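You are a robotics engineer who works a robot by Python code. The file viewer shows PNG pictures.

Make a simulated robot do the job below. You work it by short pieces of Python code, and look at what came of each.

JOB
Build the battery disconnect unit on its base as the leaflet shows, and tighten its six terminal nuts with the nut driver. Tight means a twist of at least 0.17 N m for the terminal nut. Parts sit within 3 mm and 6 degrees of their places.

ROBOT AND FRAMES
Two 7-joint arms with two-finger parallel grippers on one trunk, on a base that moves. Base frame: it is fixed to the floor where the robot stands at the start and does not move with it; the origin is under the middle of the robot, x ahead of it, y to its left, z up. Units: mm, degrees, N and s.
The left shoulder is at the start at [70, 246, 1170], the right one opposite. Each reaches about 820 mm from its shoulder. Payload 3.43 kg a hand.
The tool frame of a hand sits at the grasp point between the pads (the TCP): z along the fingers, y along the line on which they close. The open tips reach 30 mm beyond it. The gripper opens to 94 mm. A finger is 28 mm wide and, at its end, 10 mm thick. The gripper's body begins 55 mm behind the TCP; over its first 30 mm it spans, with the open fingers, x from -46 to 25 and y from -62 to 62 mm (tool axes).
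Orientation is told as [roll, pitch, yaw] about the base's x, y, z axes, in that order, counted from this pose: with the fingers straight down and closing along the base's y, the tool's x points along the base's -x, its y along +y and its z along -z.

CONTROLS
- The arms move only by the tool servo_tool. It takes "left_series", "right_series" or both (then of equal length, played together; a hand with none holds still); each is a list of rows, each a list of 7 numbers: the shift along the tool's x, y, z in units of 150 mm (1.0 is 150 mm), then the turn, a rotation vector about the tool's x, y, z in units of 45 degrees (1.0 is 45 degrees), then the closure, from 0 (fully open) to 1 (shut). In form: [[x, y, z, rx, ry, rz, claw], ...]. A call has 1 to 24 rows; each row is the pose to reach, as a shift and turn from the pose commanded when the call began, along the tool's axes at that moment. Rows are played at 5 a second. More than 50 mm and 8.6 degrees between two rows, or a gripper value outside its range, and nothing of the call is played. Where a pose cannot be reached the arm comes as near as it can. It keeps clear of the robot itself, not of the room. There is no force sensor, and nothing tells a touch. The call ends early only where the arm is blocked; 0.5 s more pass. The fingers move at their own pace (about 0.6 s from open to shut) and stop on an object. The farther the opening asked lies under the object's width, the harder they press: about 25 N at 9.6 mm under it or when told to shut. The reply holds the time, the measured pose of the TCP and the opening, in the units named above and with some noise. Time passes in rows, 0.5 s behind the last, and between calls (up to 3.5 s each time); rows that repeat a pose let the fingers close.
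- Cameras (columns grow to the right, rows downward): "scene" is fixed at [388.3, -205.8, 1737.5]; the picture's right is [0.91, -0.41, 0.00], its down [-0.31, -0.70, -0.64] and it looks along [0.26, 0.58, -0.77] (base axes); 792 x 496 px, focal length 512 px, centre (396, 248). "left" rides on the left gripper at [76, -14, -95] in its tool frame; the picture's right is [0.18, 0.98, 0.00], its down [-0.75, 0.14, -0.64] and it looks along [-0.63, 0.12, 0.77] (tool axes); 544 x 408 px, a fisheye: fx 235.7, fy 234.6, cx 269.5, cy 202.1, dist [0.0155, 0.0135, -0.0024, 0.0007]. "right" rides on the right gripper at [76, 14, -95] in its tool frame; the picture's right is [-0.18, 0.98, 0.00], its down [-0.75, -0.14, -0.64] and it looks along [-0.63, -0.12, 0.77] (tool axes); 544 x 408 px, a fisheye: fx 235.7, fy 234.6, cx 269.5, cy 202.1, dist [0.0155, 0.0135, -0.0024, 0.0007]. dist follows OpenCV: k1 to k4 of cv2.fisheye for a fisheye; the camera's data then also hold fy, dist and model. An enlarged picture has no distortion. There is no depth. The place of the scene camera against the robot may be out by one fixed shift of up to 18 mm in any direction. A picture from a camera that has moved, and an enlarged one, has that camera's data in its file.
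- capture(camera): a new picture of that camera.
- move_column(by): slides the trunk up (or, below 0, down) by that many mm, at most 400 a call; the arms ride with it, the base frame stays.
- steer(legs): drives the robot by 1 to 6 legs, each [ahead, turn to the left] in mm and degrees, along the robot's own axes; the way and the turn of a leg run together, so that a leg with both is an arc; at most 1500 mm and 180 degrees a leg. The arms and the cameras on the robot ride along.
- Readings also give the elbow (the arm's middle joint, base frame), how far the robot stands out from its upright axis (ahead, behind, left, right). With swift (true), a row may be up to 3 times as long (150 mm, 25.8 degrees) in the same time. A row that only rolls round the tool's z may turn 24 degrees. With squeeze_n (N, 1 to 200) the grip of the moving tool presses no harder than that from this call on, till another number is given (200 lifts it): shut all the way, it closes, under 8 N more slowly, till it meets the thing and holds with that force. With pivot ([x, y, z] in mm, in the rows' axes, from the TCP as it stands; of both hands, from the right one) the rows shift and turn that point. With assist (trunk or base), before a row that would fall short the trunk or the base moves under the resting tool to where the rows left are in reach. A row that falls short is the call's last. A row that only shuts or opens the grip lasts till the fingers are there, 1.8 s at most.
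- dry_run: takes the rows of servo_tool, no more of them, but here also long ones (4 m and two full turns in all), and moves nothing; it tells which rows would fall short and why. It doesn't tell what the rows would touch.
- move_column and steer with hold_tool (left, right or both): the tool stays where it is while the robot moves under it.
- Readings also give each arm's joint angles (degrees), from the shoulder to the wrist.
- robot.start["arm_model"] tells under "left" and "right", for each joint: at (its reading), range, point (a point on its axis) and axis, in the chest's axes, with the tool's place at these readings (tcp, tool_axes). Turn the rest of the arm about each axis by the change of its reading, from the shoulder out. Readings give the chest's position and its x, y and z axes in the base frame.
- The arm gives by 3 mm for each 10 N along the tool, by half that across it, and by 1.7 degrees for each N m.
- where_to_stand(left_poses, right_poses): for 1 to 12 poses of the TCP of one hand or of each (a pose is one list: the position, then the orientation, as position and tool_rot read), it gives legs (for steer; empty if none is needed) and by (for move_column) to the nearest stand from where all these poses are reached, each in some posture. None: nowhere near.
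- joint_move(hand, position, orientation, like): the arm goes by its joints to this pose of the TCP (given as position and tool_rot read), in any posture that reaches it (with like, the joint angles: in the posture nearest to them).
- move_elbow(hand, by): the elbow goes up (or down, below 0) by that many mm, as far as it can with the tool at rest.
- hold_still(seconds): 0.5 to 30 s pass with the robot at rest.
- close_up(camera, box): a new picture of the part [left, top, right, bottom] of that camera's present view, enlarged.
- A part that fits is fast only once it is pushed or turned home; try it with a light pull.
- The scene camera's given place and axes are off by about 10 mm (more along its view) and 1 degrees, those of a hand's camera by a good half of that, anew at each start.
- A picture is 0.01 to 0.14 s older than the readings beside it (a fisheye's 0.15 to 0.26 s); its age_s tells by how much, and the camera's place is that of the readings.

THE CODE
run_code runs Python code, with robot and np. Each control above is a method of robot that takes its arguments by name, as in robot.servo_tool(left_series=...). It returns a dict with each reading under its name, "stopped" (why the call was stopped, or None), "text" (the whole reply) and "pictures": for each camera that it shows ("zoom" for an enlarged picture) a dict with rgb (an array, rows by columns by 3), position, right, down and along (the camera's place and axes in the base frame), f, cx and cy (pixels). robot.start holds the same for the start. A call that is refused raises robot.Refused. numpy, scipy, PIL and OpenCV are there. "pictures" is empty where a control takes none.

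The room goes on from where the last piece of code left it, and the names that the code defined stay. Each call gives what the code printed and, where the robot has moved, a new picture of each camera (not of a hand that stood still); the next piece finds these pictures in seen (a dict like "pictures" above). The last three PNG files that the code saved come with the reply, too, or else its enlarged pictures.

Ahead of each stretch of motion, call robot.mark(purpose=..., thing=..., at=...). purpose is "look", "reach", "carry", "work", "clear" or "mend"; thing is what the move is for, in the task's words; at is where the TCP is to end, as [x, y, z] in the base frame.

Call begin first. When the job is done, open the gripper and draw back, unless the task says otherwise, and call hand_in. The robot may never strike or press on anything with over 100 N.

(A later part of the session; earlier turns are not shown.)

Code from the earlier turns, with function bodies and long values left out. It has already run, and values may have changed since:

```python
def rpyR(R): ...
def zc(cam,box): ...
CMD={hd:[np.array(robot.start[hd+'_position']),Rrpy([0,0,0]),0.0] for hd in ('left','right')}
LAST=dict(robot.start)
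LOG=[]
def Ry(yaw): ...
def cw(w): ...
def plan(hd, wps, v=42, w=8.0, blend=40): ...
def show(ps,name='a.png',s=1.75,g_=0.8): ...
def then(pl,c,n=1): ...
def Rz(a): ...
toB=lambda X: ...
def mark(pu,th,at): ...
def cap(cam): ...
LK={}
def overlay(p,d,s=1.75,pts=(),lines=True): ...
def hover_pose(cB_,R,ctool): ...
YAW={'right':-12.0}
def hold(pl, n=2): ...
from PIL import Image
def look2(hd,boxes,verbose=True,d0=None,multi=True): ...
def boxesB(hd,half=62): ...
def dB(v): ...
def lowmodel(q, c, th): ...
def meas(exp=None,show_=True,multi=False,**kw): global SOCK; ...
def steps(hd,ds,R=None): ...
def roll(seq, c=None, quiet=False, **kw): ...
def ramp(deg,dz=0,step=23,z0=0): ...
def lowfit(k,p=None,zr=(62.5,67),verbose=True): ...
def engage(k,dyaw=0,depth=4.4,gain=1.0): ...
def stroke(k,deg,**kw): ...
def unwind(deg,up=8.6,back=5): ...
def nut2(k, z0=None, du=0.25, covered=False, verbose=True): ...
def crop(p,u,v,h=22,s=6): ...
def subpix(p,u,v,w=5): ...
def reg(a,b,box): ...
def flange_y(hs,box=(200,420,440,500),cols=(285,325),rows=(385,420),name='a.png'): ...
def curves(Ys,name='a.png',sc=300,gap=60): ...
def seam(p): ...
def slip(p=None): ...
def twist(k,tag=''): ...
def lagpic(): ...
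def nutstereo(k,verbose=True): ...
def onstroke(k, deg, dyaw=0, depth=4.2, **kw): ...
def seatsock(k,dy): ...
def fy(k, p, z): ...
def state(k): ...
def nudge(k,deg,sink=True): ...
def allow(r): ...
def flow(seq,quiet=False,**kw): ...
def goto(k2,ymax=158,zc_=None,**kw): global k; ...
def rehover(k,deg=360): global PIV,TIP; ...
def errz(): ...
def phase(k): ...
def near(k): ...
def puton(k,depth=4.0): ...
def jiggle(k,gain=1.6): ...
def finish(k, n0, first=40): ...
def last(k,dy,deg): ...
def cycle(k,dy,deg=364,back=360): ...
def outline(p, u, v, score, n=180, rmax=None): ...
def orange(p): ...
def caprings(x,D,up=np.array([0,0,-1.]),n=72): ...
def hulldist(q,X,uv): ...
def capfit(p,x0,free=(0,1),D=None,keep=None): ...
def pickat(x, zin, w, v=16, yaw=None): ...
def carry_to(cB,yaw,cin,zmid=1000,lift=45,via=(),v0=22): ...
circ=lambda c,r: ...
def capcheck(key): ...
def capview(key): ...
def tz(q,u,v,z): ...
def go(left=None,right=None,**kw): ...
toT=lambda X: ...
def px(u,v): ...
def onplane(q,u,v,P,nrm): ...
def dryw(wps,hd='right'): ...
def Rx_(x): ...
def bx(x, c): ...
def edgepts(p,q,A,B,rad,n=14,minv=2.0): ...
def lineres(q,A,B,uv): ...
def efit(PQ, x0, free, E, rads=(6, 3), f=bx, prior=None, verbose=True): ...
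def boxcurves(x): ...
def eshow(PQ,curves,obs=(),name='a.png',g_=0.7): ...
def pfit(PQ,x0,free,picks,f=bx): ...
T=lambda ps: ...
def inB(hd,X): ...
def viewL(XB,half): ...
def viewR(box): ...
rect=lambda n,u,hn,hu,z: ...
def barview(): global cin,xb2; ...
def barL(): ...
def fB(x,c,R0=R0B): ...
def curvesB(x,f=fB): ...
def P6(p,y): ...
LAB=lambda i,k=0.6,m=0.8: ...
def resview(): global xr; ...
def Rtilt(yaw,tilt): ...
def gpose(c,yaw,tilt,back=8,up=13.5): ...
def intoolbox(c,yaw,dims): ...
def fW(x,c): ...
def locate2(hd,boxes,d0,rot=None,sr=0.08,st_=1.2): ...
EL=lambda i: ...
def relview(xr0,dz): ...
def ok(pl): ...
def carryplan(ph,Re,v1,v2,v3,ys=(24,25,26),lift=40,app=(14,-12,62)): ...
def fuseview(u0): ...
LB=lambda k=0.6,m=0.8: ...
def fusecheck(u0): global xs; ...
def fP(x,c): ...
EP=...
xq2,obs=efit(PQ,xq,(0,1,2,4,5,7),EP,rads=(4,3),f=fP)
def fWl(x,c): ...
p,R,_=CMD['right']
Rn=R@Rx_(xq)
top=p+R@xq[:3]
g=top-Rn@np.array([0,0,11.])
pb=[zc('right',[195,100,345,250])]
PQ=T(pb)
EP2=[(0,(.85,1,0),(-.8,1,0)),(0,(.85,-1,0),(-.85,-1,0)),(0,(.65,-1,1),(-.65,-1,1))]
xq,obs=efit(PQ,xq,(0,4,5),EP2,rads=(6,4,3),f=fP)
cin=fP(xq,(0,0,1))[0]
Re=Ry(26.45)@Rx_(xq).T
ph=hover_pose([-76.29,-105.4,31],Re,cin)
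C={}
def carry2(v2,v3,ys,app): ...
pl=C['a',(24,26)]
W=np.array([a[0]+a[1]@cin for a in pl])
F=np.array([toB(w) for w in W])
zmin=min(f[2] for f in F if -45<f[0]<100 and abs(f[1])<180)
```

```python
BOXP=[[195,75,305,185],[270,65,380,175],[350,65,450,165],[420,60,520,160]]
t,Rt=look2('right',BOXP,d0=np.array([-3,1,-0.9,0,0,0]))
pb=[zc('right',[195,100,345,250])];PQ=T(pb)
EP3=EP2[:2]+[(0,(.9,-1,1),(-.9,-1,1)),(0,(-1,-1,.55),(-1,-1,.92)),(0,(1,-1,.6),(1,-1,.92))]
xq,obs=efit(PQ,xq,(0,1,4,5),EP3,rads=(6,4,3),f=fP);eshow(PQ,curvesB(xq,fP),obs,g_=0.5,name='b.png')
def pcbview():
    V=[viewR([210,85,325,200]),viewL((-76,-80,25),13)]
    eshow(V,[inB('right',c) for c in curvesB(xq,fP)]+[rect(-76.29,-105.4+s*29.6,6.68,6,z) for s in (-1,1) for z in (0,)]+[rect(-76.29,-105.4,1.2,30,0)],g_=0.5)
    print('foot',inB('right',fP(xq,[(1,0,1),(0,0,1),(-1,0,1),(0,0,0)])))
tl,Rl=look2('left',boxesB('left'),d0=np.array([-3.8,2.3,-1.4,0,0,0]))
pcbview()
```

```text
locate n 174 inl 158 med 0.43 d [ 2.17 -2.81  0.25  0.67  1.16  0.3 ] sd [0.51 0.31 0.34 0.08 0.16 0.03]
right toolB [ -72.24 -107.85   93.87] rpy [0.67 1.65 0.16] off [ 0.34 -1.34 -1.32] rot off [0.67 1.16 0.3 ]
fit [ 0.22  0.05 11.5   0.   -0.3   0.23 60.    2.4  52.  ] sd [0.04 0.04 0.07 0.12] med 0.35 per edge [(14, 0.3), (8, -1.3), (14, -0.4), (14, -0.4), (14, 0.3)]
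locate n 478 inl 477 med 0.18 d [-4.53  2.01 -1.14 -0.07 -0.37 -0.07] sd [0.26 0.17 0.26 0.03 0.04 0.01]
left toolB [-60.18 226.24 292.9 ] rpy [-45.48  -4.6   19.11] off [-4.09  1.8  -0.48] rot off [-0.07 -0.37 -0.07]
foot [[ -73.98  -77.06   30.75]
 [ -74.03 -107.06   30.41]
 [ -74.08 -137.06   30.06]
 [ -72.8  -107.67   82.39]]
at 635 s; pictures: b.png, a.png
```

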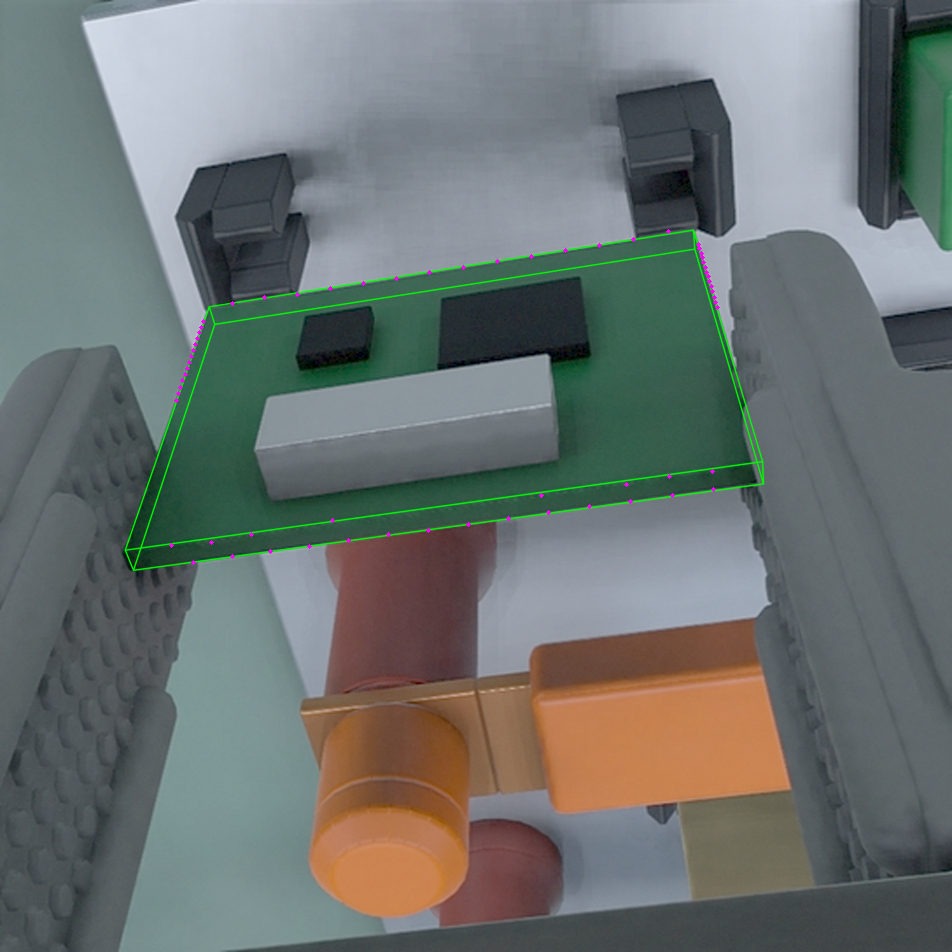

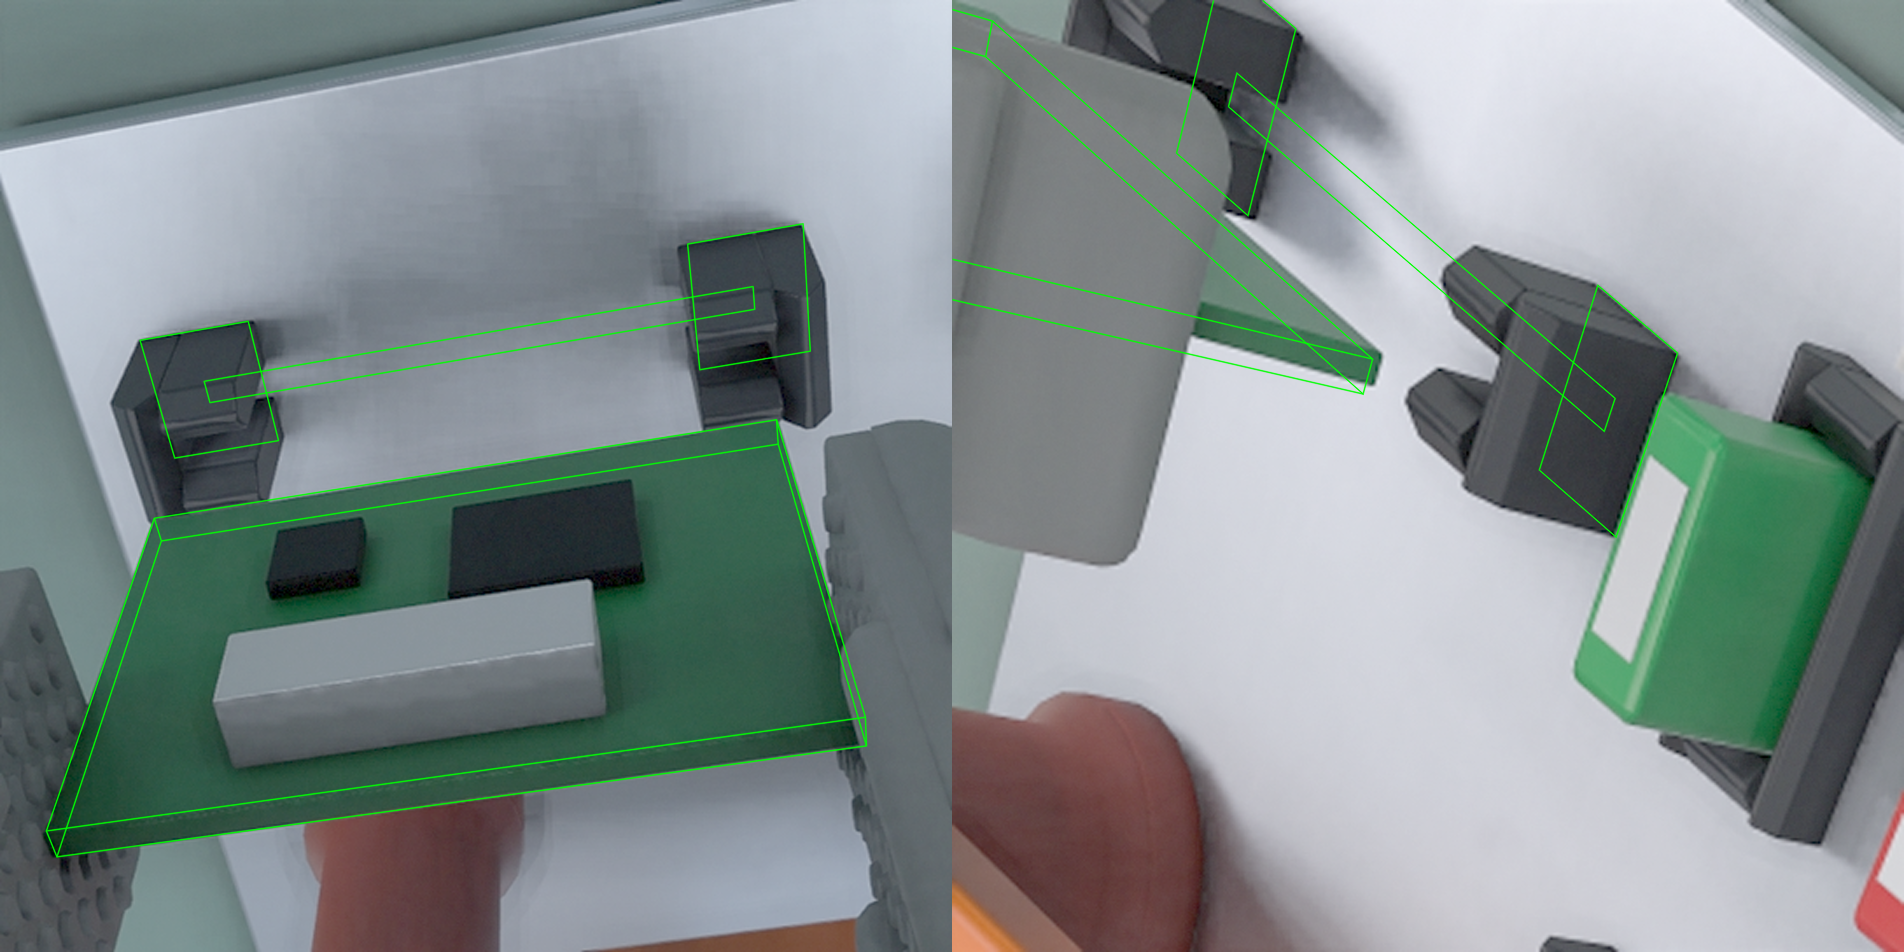

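```python
for d0 in ([-2.5,1.0,-0.9],[-1,-0.5,-0.9],[-3.5,1.5,-1]):
    locate2('right',BOXP,d0+[-0.15,0.0,0.0],sr=0.1,st_=2)
    print(inB('right',fP(xq,[(1,0,1),(0,0,1),(-1,0,1),(0,0,0)])).round(2))
locate2('right',BOXP,[-2,0.5,-0.9,-0.15,0,0],sr=0.1,st_=2)
pcbview()
Image.fromarray(np.hstack([overlay(p,LK['right']['d']) for p in LK['right']['ps'][:2]])).save('b.png')
```

```text
right n 173 med 0.2 d [-1.58  0.72 -1.72 -0.25 -0.05  0.04] sd [0.21 0.13 0.17 0.03 0.07 0.02] toolB [ -74.06 -106.15   93.61] off [-1.49  0.35 -1.58]
[[ -74.32  -76.39   29.98]
 [ -74.5  -106.39   30.12]
 [ -74.69 -136.38   30.25]
 [ -74.38 -106.16   82.12]]
right n 174 med 0.2 d [-1.57  0.69 -1.73 -0.25 -0.05  0.04] sd [0.21 0.13 0.16 0.03 0.07 0.02] toolB [ -74.05 -106.16   93.6 ] off [-1.48  0.34 -1.6 ]
[[ -74.32  -76.39   29.97]
 [ -74.5  -106.39   30.1 ]
 [ -74.68 -136.39   30.23]
 [ -74.37 -106.17   82.1 ]]
right n 172 med 0.2 d [-1.6   0.71 -1.74 -0.25 -0.06  0.04] sd [0.22 0.13 0.17 0.03 0.07 0.02] toolB [ -74.07 -106.16   93.6 ] off [-1.49  0.34 -1.59]
[[ -74.32  -76.39   29.97]
 [ -74.5  -106.39   30.1 ]
 [ -74.69 -136.39   30.24]
 [ -74.38 -106.16   82.1 ]]
right n 171 med 0.19 d [-1.57  0.71 -1.71 -0.25 -0.05  0.04] sd [0.22 0.13 0.17 0.03 0.07 0.02] toolB [ -74.06 -106.15   93.61] off [-1.48  0.35 -1.58]
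foot [[ -74.32  -76.39   29.98]
 [ -74.5  -106.39   30.12]
 [ -74.68 -136.39   30.25]
 [ -74.37 -106.16   82.12]]
at 635 s; pictures: a.png, b.png
```

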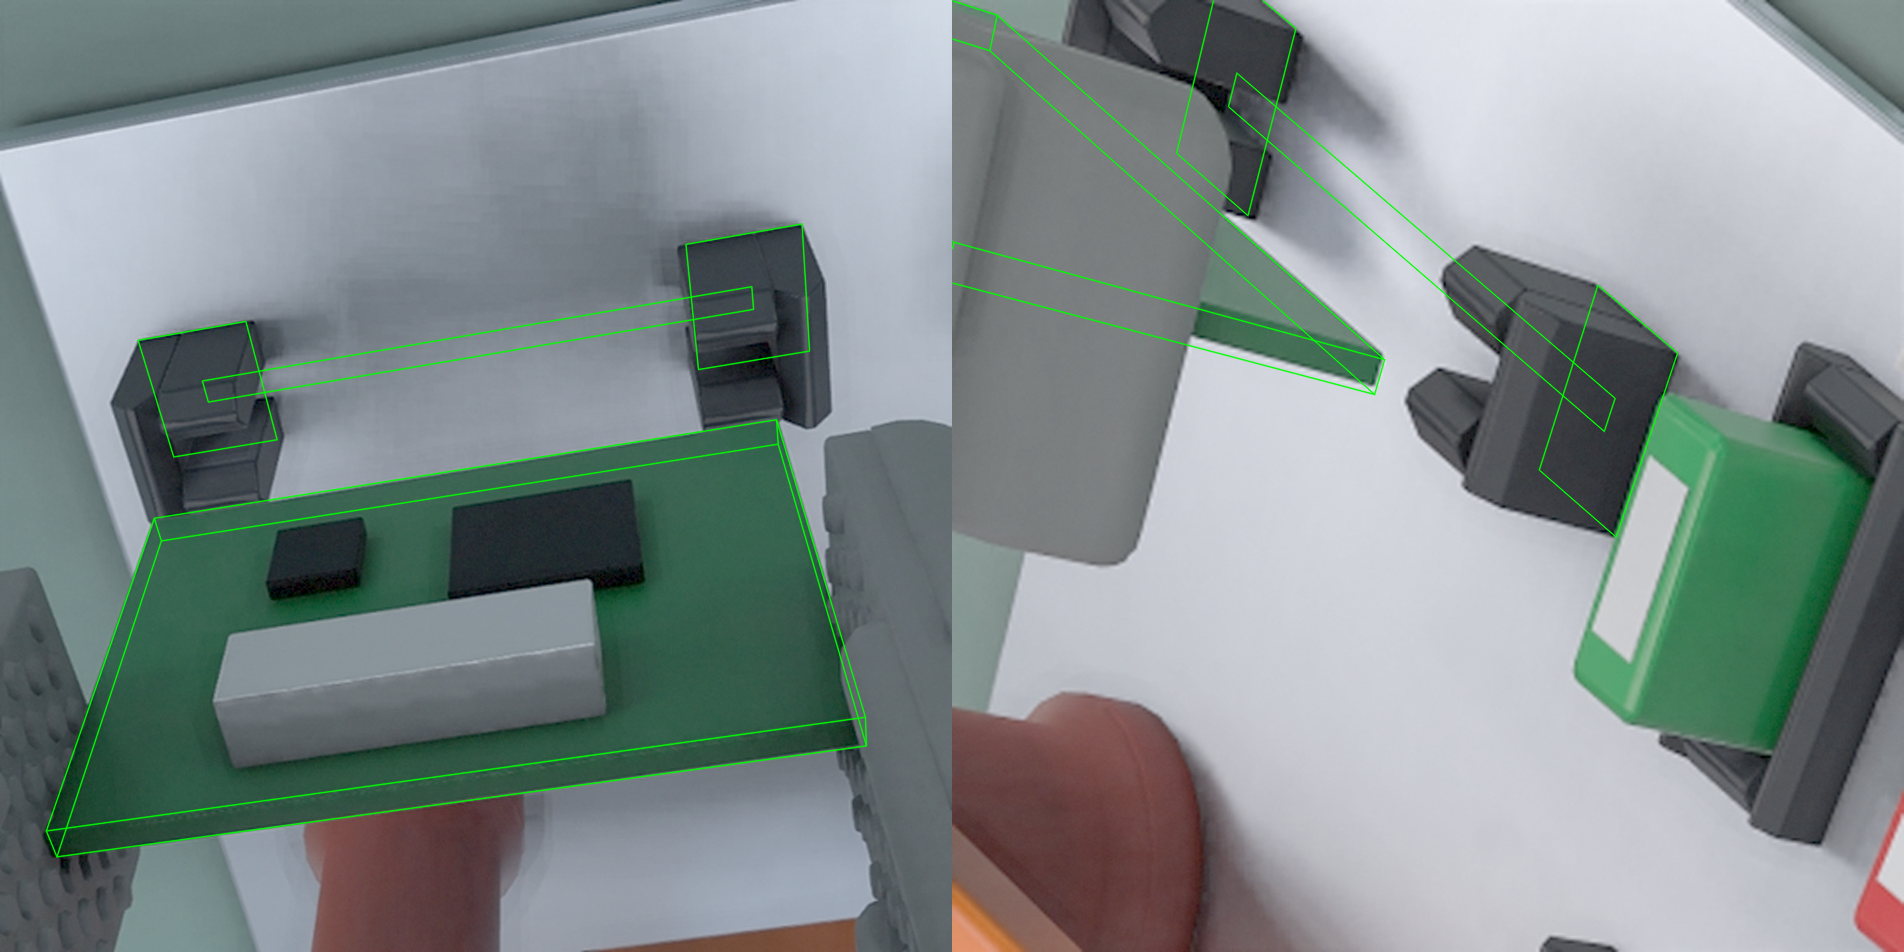

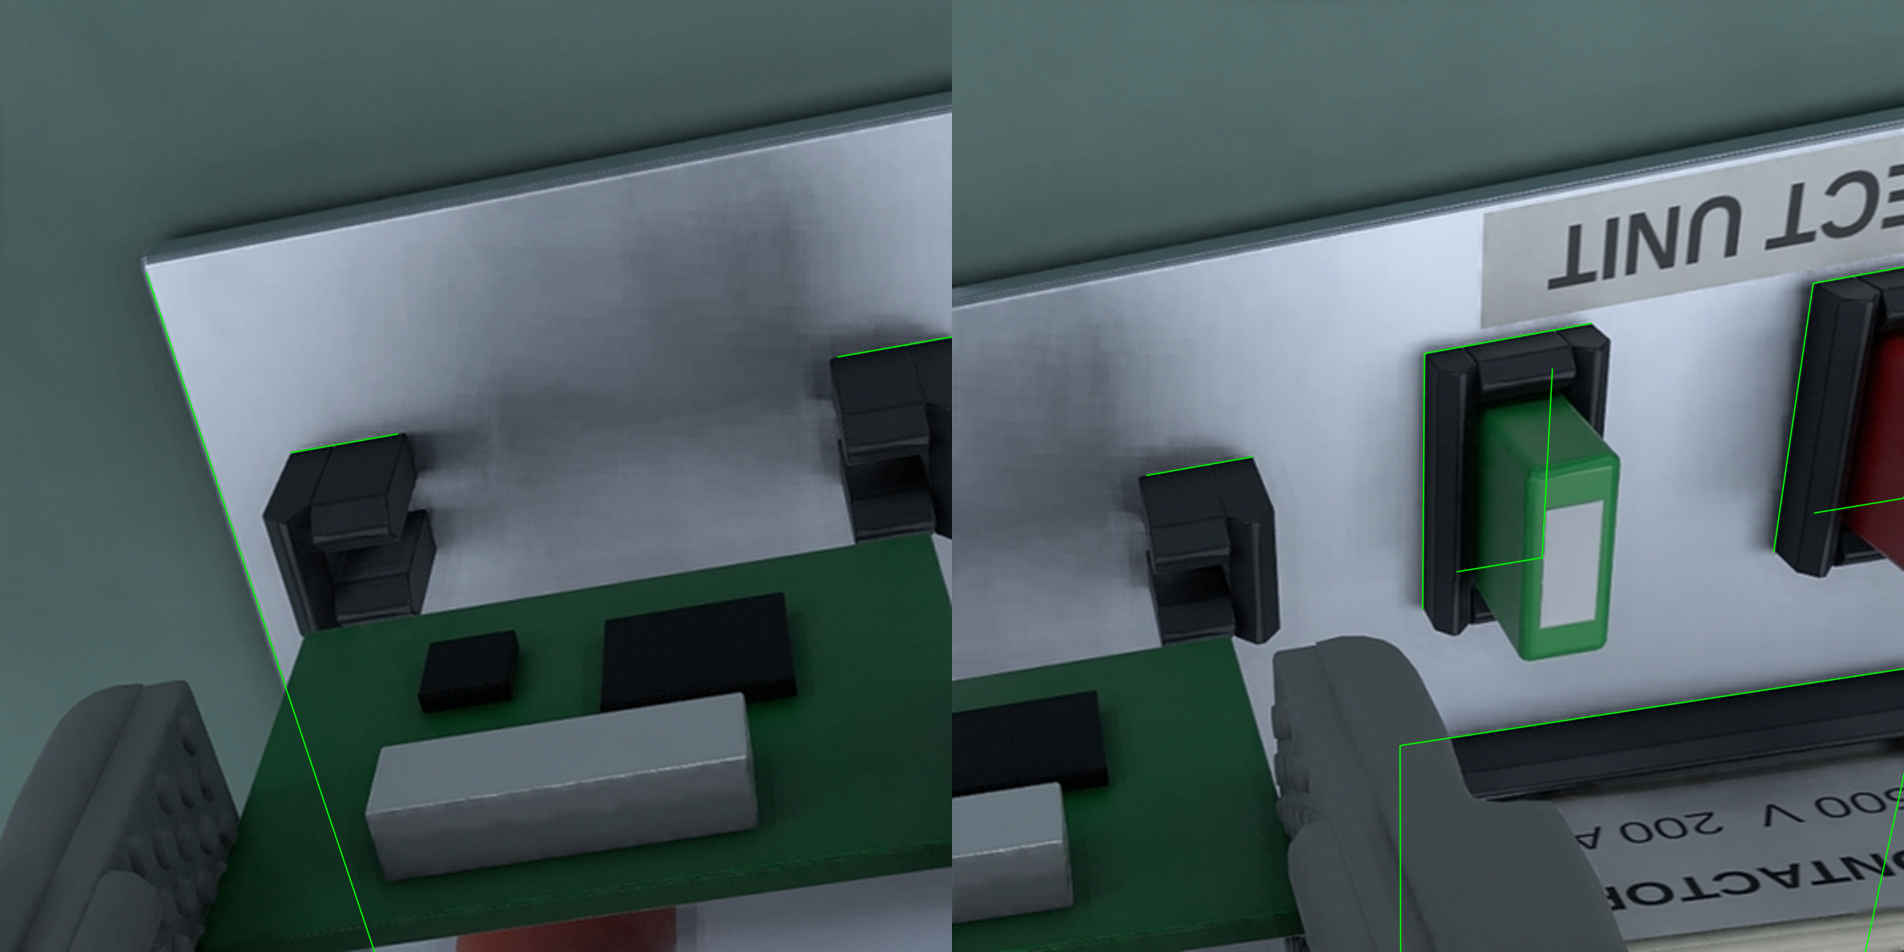

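```python
p0=CMD['right'][0].copy();d=(-1.2,1.1);Rn=Rz(0.3)@CMD['right'][1]
mark('carry','board into its slots',p0+dB([*d,-30]))
r=go(right=steps('right',[(*d,-2.5),(*d,-6),(*d,-9.5),(*d,-13),(*d,-16.5),(*d,-19.5),(*d,-21)],R=Rn))
def pcbcheck():
    global xq
    locate2('right',BOXP,[-1.8,0.6,LAST['right_position'][2]-CMD['right'][0][2]-0.4,-0.2,0,0],sr=0.1,st_=2)
    pb=[zc('right',[195,100,345,250])];PQ=T(pb)
    xq,obs=efit(PQ,xq,(0,5),EP2[:1],rads=(6,4,3),f=fP)
    V=[viewR([195,95,345,245]),viewL((-76,-80,25),13)];eshow(V,[],g_=0.5)
    print('foot',inB('right',fP(xq,[(1,0,1),(0,0,1),(-1,0,1),(0,0,0)])))
pcbcheck()
```

```text
dry 7 every row is in reach
right t 637.1 cmd [406.97 672.19 940.82] err [-1.47  1.61  0.28] [-0.36 -0.4   0.14] camerr None w 58.8 q [143.3, -15.5, 22.8, 123.8, -1.4, -20.0, 61.5] chest 1236.9
right n 145 med 0.19 d [-2.29  0.68  0.96 -0.27 -0.06  0.16] sd [0.18 0.12 0.16 0.03 0.06 0.02] toolB [ -75.93 -104.97   75.3 ] off [-2.15  0.43  1.1 ]
fit [ 0.26  0.05 11.5   0.   -0.3   0.06 60.    2.4  52.  ] sd [0.03 0.12] med 0.03 per edge [(14, 0.0)]
foot [[ -76.53  -75.24   11.66]
 [ -76.4  -105.24   11.8 ]
 [ -76.27 -135.23   11.95]
 [ -76.27 -104.99   63.8 ]]
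at 637 s; pictures: scene, right, a.png
```

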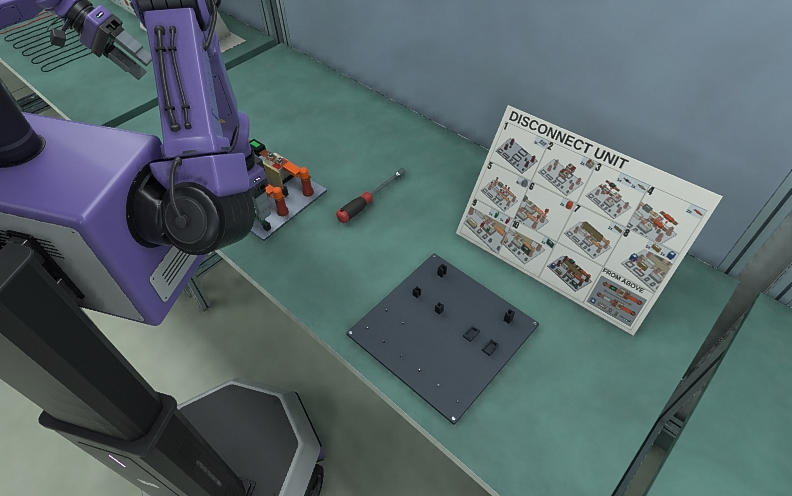

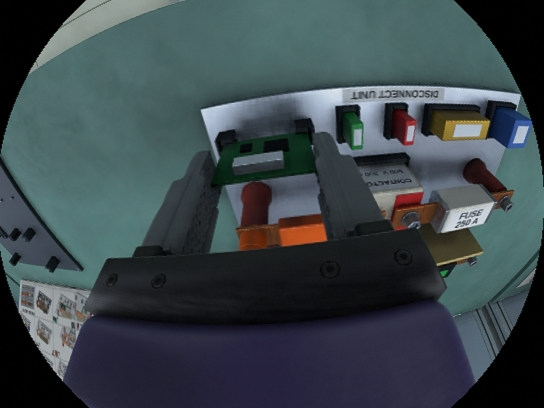

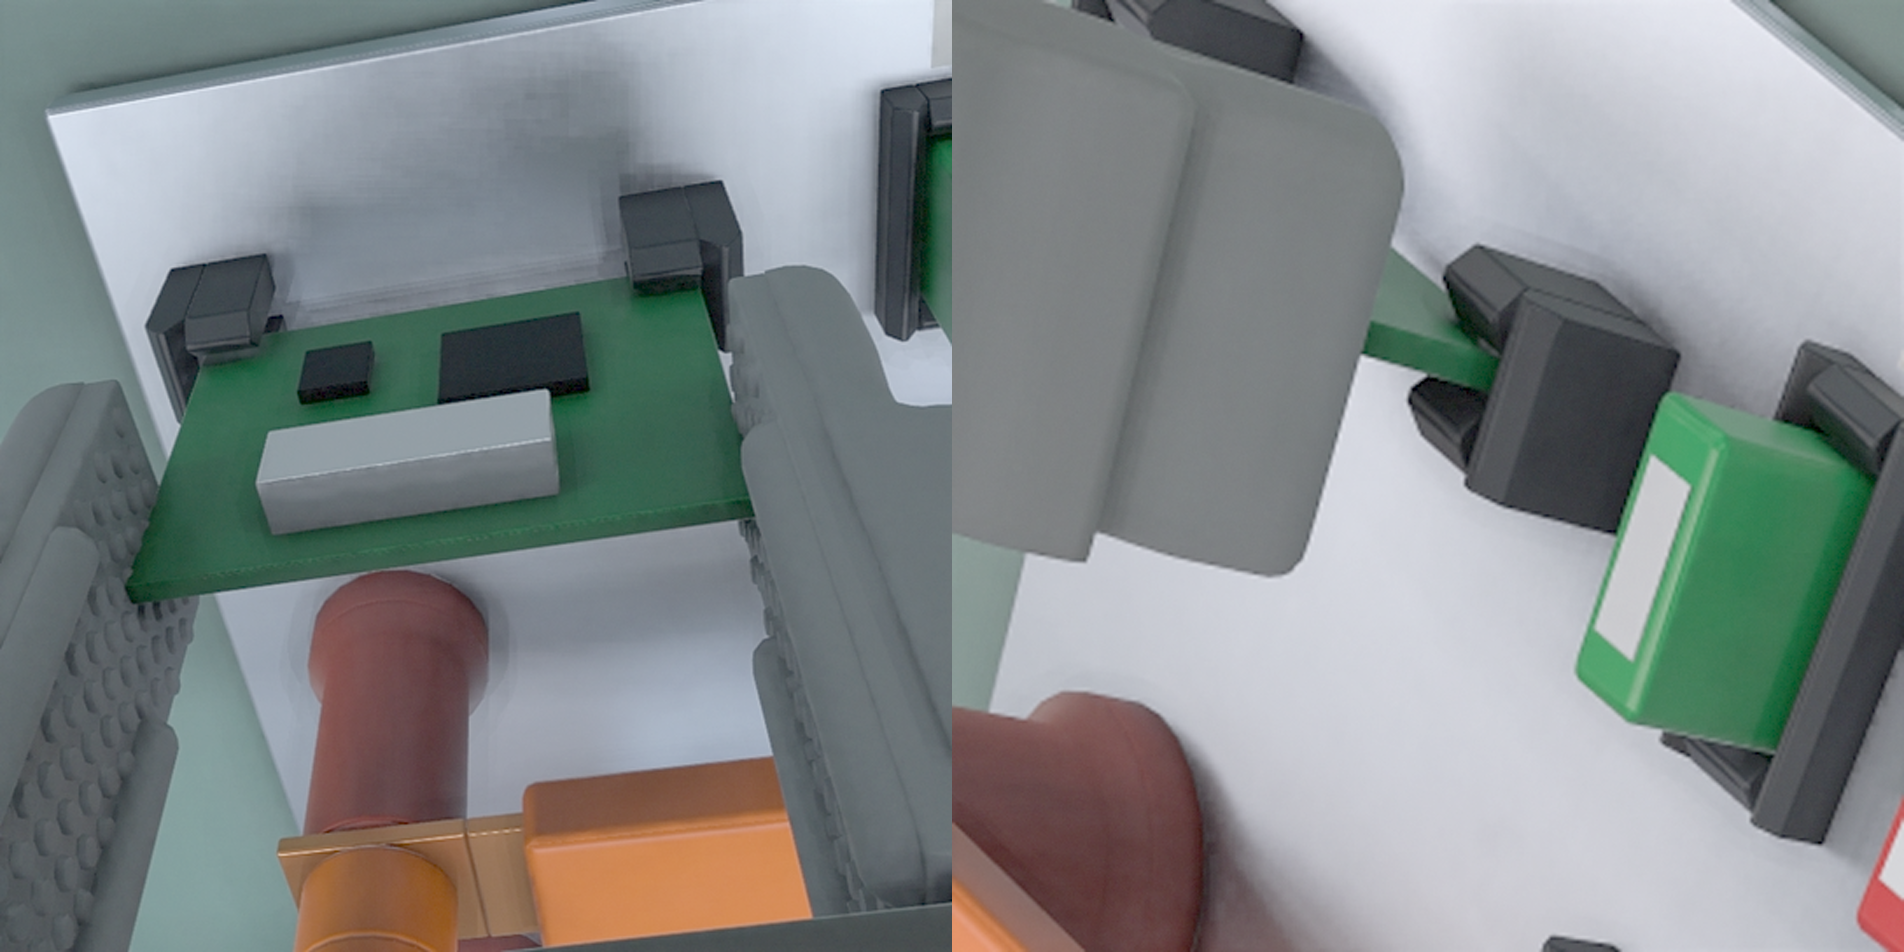

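```python
mark('work','press board home',CMD['right'][0]+[0,0,-9.5])
r=go(right=steps('right',[(0.2,0,-3),(0.3,0,-6),(0.3,0,-9),(0.3,0,-11.7),(0.3,0,-14.2),(0.3,0,-16.3)]))
pcbcheck()
```

```text
dry 6 every row is in reach
right t 638.6 cmd [407.23 672.32 924.52] err [ 0.17 -0.22  5.18] [ 0.09 -0.39  0.24] camerr None w 58.8 q [140.9, -15.4, 22.4, 123.1, -5.9, -18.3, 64.6] chest 1237.4
right n 130 med 0.23 d [-2.77  0.72  4.77 -0.2  -0.18  0.2 ] sd [0.17 0.12 0.17 0.04 0.06 0.02] toolB [ -75.89 -104.77   62.95] off [-2.41  0.63  5.05]
fit [ 0.26  0.05 11.5   0.   -0.3   0.08 60.    2.4  52.  ] sd [0.03 0.12] med 0.02 per edge [(14, 0.0)]
foot [[ -76.36  -74.95   -0.65]
 [ -76.22 -104.95   -0.55]
 [ -76.08 -134.95   -0.44]
 [ -76.21 -104.77   51.45]]
at 639 s; pictures: scene, right, a.png
```

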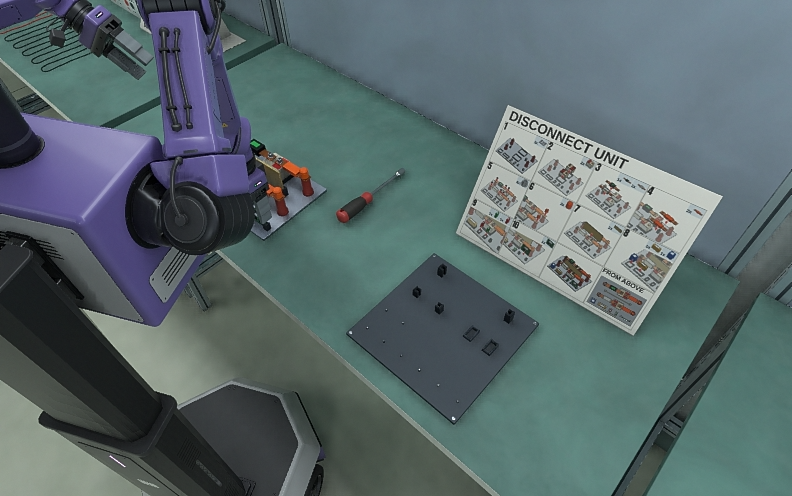

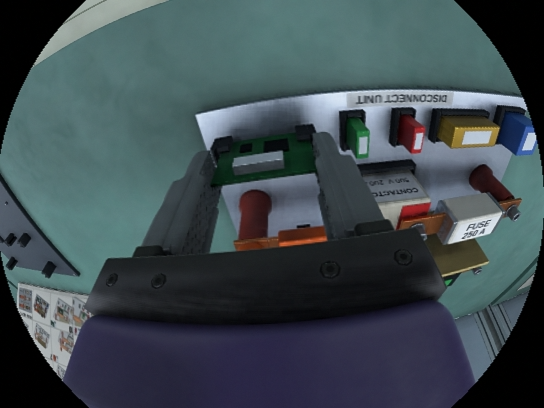

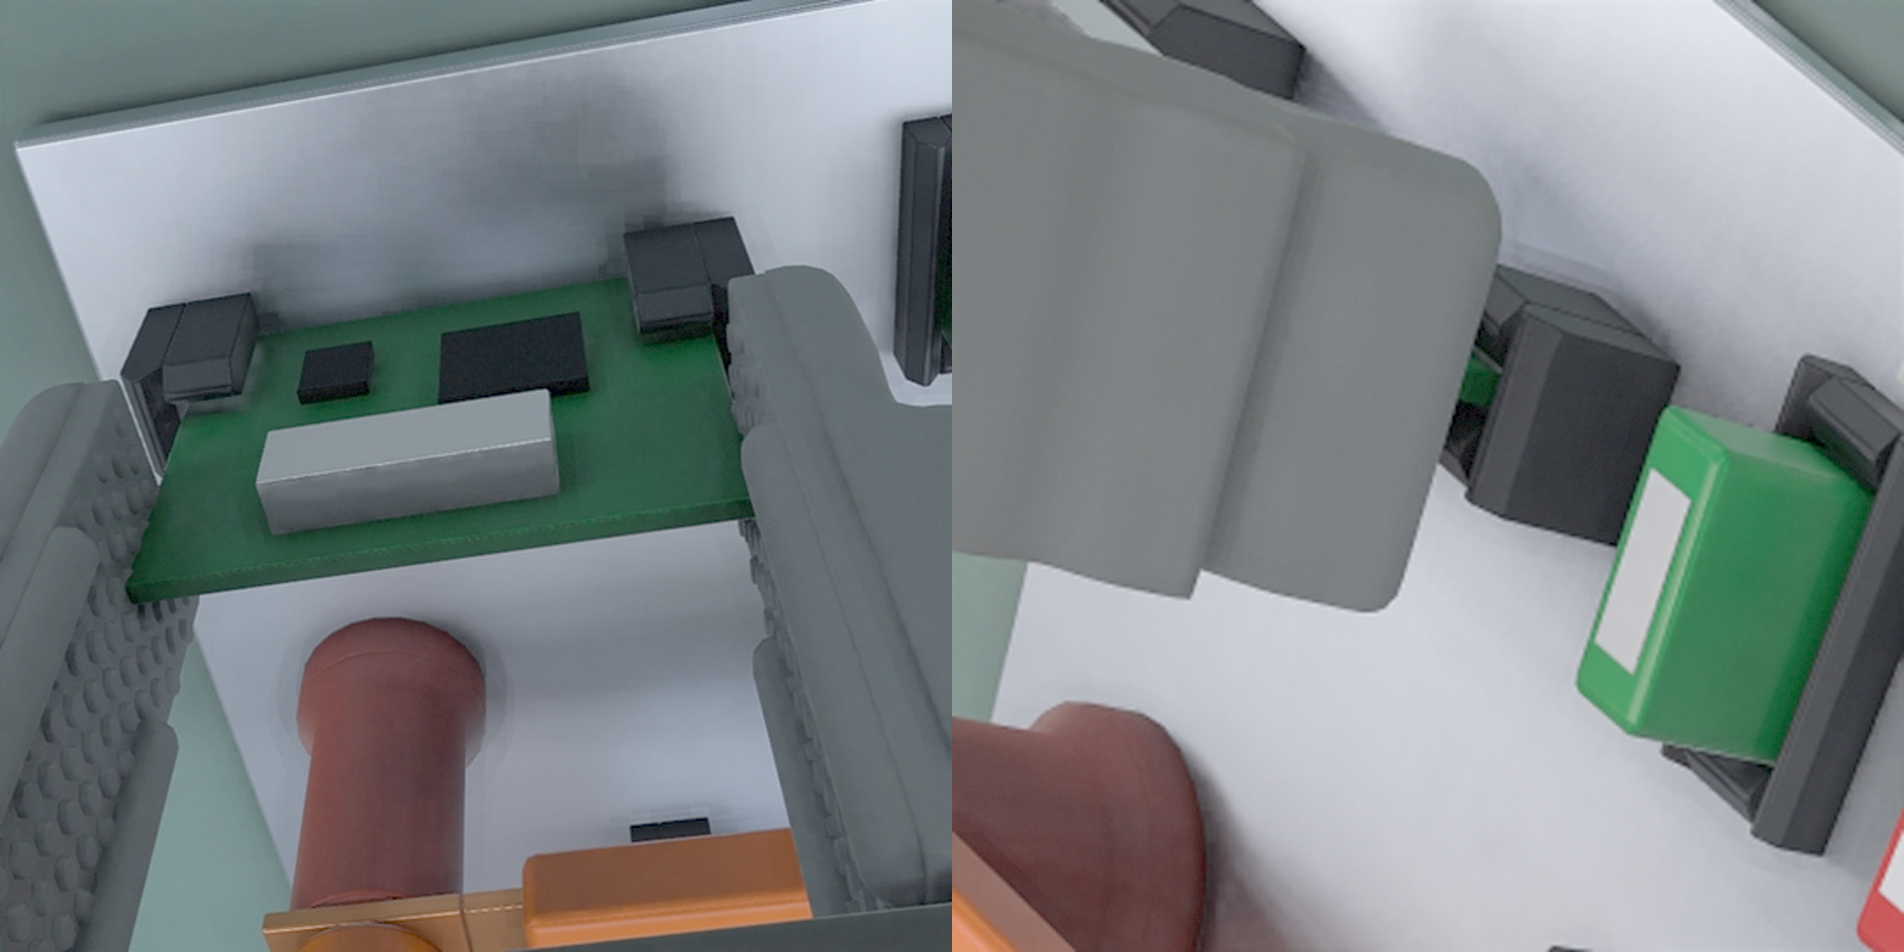

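```python
mark('work','light pull on board',CMD['right'][0]+[0,0,8.8])
r=go(right=steps('right',[(0,0,3.5),(0,0,6.3),(0,0,8.5),(0,0,8.8)]))
pcbcheck()
```

```text
dry 4 every row is in reach
right t 639.9 cmd [407.23 672.32 933.32] err [-0.73  1.08 -0.82] [-0.18 -0.31  0.34] camerr None w 58.8 q [141.5, -15.0, 22.7, 123.3, -5.6, -19.2, 64.7] chest 1236.8
right n 130 med 0.18 d [-2.69  0.79 -2.51 -0.36 -0.09  0.18] sd [0.17 0.11 0.17 0.04 0.06 0.02] toolB [ -75.97 -104.98   64.39] off [-2.49  0.42 -2.3 ]
fit [ 0.26  0.05 11.5   0.   -0.3   0.08 60.    2.4  52.  ] sd [0.03 0.12] med 0.02 per edge [(14, 0.0)]
foot [[ -76.53  -75.33    0.71]
 [ -76.4  -105.33    0.9 ]
 [ -76.27 -135.33    1.08]
 [ -76.31 -105.01   52.9 ]]
at 640 s; pictures: scene, a.png
```

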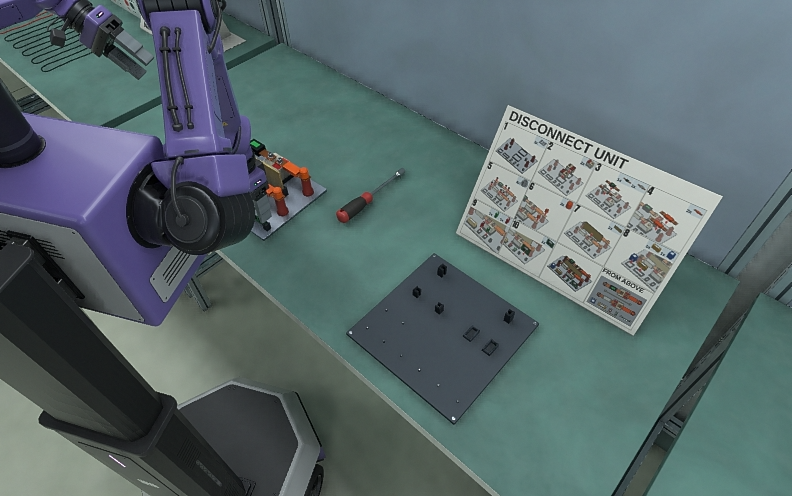

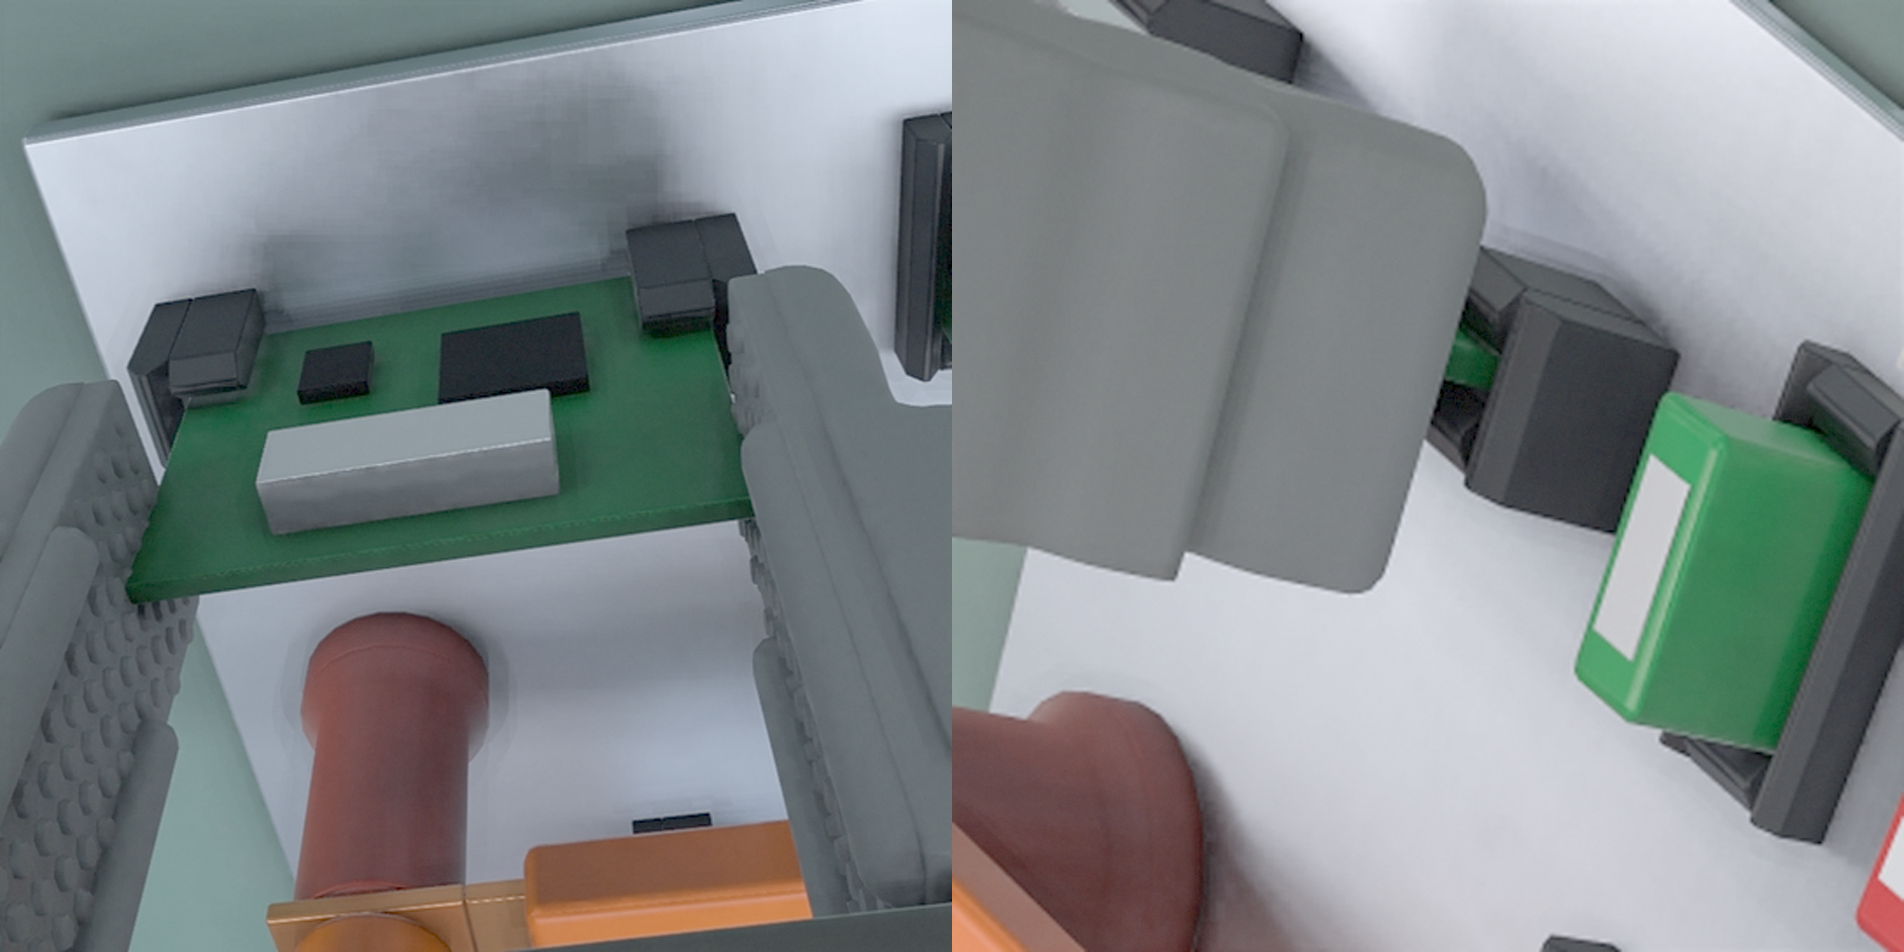

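```python
rows=[l for l in LOG]
print(len(rows))
prev={}
for i,l in enumerate(rows):
    t_,hd,c,Rc,pm=l[:5];e=pm[2]-c[2]
    if e>3.5 and np.linalg.norm((pm-c)[:2])<8:
        nxt=[m for m in rows[i+1:i+6] if m[1]==hd][:2];pv=[m for m in rows[max(0,i-6):i] if m[1]==hd][-2:]
        print(hd,round(t_,1),'B',toB(pm).round(0),'| before',[(round(m[2][2]-866.6,1),round(m[4][2]-m[2][2],1)) for m in pv],'| press z',round(pm[2]-866.6,1),'err',round(e,1),'| after',[(round(m[4][2]-866.6,1),round(m[4][2]-m[2][2],1)) for m in nxt])
import os;print(sorted(os.listdir('/workdir/runs/start0'))[:40])
```

```text
77.] | before [(np.float64(23.3), np.float64(0.7)), (np.float64(102.7), np.float64(0.1))] | press z 77.0 err 3.6 | after [(np.float64(145.2), np.float64(-0.2)), (np.float64(144.9), np.float64(-0.5))]
right 116.9 B [68. -3. 92.] | before [(np.float64(98.8), np.float64(0.8)), (np.float64(91.1), np.float64(0.6))] | press z 91.6 err 5.5 | after [(np.float64(90.3), np.float64(4.2)), (np.float64(90.4), np.float64(-1.1))]
right 120.6 B [67. -3. 90.] | before [(np.float64(91.1), np.float64(0.6)), (np.float64(86.1), np.float64(5.5))] | press z 90.3 err 4.2 | after [(np.float64(90.4), np.float64(-1.1)), (np.float64(130.0), np.float64(-1.3))]
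right 136.4 B [ 67. 104.  91.] | before [(np.float64(99.2), np.float64(-0.5)), (np.float64(99.2), np.float64(-0.7))] | press z 91.5 err 3.6 | after [(np.float64(89.6), np.float64(1.7)), (np.float64(89.6), np.float64(-3.2))]
right 157.2 B [ 68. -37.  91.] | before [(np.float64(143.6), np.float64(0.6)), (np.float64(99.6), np.float64(0.5))] | press z 91.3 err 3.8 | after [(np.float64(90.6), np.float64(3.1)), (np.float64(90.8), np.float64(-1.3))]
left 242.3 B [-17. -36. 263.] | before [(np.float64(274.2), np.float64(0.4)), (np.float64(262.7), np.float64(0.5))] | press z 263.1 err 4.9 | after [(np.float64(263.0), np.float64(4.8)), (np.float64(268.7), np.float64(4.9))]
left 244.2 B [-17. -36. 263.] | before [(np.float64(262.7), np.float64(0.5)), (np.float64(258.2), np.float64(4.9))] | press z 263.0 err 4.8 | after [(np.float64(268.7), np.float64(4.9)), (np.float64(263.8), np.float64(1.5))]
left 246.5 B [-16. -35. 269.] | before [(np.float64(258.2), np.float64(4.9)), (np.float64(258.2), np.float64(4.8))] | press z 268.7 err 4.9 | after [(np.float64(263.8), np.float64(1.5)), (np.float64(263.4), np.float64(5.7))]
left 248.1 B [-15. -38. 263.] | before [(np.float64(263.8), np.float64(4.9)), (np.float64(262.3), np.float64(1.5))] | press z 263.4 err 5.7 | after [(np.float64(263.3), np.float64(5.6)), (np.float64(262.7), np.float64(8.5))]
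left 248.6 B [-15. -38. 263.] | before [(np.float64(262.3), np.float64(1.5)), (np.float64(257.7), np.float64(5.7))] | press z 263.3 err 5.6 | after [(np.float64(262.7), np.float64(8.5)), (np.float64(262.7), np.float64(8.5))]
left 249.2 B [-15. -37. 263.] | before [(np.float64(257.7), np.float64(5.7)), (np.float64(257.7), np.float64(5.6))] | press z 262.7 err 8.5 | after [(np.float64(262.7), np.float64(8.5)), (np.float64(261.8), np.float64(3.1))]
left 249.7 B [-15. -37. 263.] | before [(np.float64(257.7), np.float64(5.6)), (np.float64(254.2), np.float64(8.5))] | press z 262.7 err 8.5 | after [(np.float64(261.8), np.float64(3.1)), (np.float64(261.8), np.float64(3.1))]
left 332.3 B [-19.  -3. 260.] | before [(np.float64(265.0), np.float64(-0.6)), (np.float64(265.0), np.float64(-0.5))] | press z 260.4 err 5.1 | after [(np.float64(263.1), np.float64(-0.6)), (np.float64(263.3), np.float64(-0.4))]
left 346.2 B [-15. 103. 262.] | before [(np.float64(266.2), np.float64(-0.6)), (np.float64(266.2), np.float64(-1.0))] | press z 262.4 err 3.5 | after [(np.float64(257.6), np.float64(-0.2)), (np.float64(265.5), np.float64(-0.5))]
left 366.2 B [-18. 102. 262.] | before [(np.float64(265.2), np.float64(-0.8)), (np.float64(265.2), np.float64(-1.2))] | press z 261.7 err 4.2 | after [(np.float64(260.9), np.float64(4.4)), (np.float64(263.5), np.float64(-1.2))]
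left 370.4 B [-19. 104. 261.] | before [(np.float64(265.2), np.float64(-1.2)), (np.float64(257.5), np.float64(4.2))] | press z 260.9 err 4.4 | after [(np.float64(263.5), np.float64(-1.2)), (np.float64(263.9), np.float64(-0.8))]
left 377.6 B [-18. 103. 260.] | before [(np.float64(261.9), np.float64(0.2)), (np.float64(261.9), np.float64(0.1))] | press z 260.0 err 4.6 | after [(np.float64(260.0), np.float64(4.6)), (np.float64(260.2), np.float64(4.8))]
left 378.1 B [-18. 103. 260.] | before [(np.float64(261.9), np.float64(0.1)), (np.float64(255.4), np.float64(4.6))] | press z 260.0 err 4.6 | after [(np.float64(260.2), np.float64(4.8)), (np.float64(260.2), np.float64(4.8))]
left 379.0 B [-17. 105. 260.] | before [(np.float64(255.4), np.float64(4.6)), (np.float64(255.4), np.float64(4.6))] | press z 260.2 err 4.8 | after [(np.float64(260.2), np.float64(4.8)), (np.float64(255.9), np.float64(0.7))]
left 379.5 B [-17. 105. 260.] | before [(np.float64(255.4), np.float64(4.6)), (np.float64(255.4), np.float64(4.8))] | press z 260.2 err 4.8 | after [(np.float64(255.9), np.float64(0.7)), (np.float64(255.8), np.float64(0.7))]
left 398.3 B [ 66. 104. 263.] | before [(np.float64(265.3), np.float64(0.1)), (np.float64(265.3), np.float64(0.2))] | press z 262.8 err 4.8 | after [(np.float64(261.9), np.float64(4.7)), (np.float64(266.1), np.float64(0.7))]
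left 401.9 B [ 67. 103. 262.] | before [(np.float64(265.3), np.float64(0.2)), (np.float64(258.0), np.float64(4.8))] | press z 261.9 err 4.7 | after [(np.float64(266.1), np.float64(0.7)), (np.float64(265.6), np.float64(0.2))]
left 407.3 B [ 66. 103. 262.] | before [(np.float64(265.4), np.float64(0.7)), (np.float64(265.4), np.float64(0.2))] | press z 261.9 err 5.4 | after [(np.float64(260.2), np.float64(4.5)), (np.float64(264.9), np.float64(1.0))]
left 410.8 B [ 65. 103. 260.] | before [(np.float64(265.4), np.float64(0.2)), (np.float64(256.5), np.float64(5.4))] | press z 260.2 err 4.5 | after [(np.float64(264.9), np.float64(1.0)), (np.float64(264.9), np.float64(1.0))]
left 471.1 B [ 65. -40. 264.] | before [(np.float64(266.3), np.float64(0.5)), (np.float64(266.3), np.float64(0.3))] | press z 264.3 err 6.0 | after [(np.float64(262.6), np.float64(5.1)), (np.float64(264.7), np.float64(-1.0))]
left 474.7 B [ 67. -39. 263.] | before [(np.float64(266.3), np.float64(0.3)), (np.float64(258.3), np.float64(6.0))] | press z 262.6 err 5.1 | after [(np.float64(264.7), np.float64(-1.0)), (np.float64(264.2), np.float64(-1.5))]
left 480.3 B [ 67. -38. 262.] | before [(np.float64(265.7), np.float64(-1.0)), (np.float64(265.7), np.float64(-1.5))] | press z 262.5 err 4.0 | after [(np.float64(258.4), np.float64(0.8)), (np.float64(265.7), np.float64(-0.1))]
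right 532.0 B [  66. -123.   91.] | before [(np.float64(111.0), np.float64(-0.6)), (np.float64(93.5), np.float64(-0.3))] | press z 90.7 err 8.5 | after [(np.float64(90.5), np.float64(-2.5)), (np.float64(76.7), np.float64(0.3))]
right 548.5 B [ -17. -123.   90.] | before [(np.float64(112.4), np.float64(-0.4)), (np.float64(94.9), np.float64(-0.5))] | press z 90.5 err 6.1 | after [(np.float64(90.5), np.float64(-2.5)), (np.float64(132.8), np.float64(1.4))]
right 564.1 B [24. -3. 83.] | before [(np.float64(122.3), np.float64(-0.3)), (np.float64(95.3), np.float64(-0.0))] | press z 83.4 err 7.6 | after [(np.float64(84.9), np.float64(-1.2)), (np.float64(77.0), np.float64(0.6))]
right 578.5 B [-74.  54.  43.] | before [(np.float64(47.8), np.float64(2.5)), (np.float64(42.8), np.float64(1.0))] | press z 43.0 err 7.7 | after [(np.float64(43.0), np.float64(-3.1)), (np.float64(79.2), np.float64(-0.0))]
right 593.1 B [-74. 113.  47.] | before [(np.float64(68.8), np.float64(-0.9)), (np.float64(51.8), np.float64(1.6))] | press z 47.2 err 6.4 | after [(np.float64(47.3), np.float64(-3.3)), (np.float64(82.2), np.float64(-0.2))]
right 608.5 B [-76.  -2.  48.] | before [(np.float64(66.6), np.float64(-0.4)), (np.float64(48.6), np.float64(1.5))] | press z 47.8 err 8.0 | after [(np.float64(48.0), np.float64(-2.8)), (np.float64(80.5), np.float64(0.1))]
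right 623.7 B [-75. -42.  46.] | before [(np.float64(66.5), np.float64(-0.8)), (np.float64(48.5), np.float64(2.7))] | press z 45.8 err 6.3 | after [(np.float64(46.0), np.float64(-2.8)), (np.float64(99.4), np.float64(0.0))]
right 638.6 B [ -73. -106.   63.] | before [(np.float64(95.2), np.float64(-1.1)), (np.float64(74.2), np.float64(0.3))] | press z 63.1 err 5.2 | after [(np.float64(65.9), np.float64(-0.8))]
['.link', '.mark', '.new', '.shown', 'a.png', 'b.png', 'c.png', 'hands.png', 'leaf.png', 'leaf_rect.png', 'm1.png', 'm2.png', 'now.json', 'pics', 'printed.txt', 'sc.png', 'z.png']
at 640 s; pictures: none, as the robot has not moved
```

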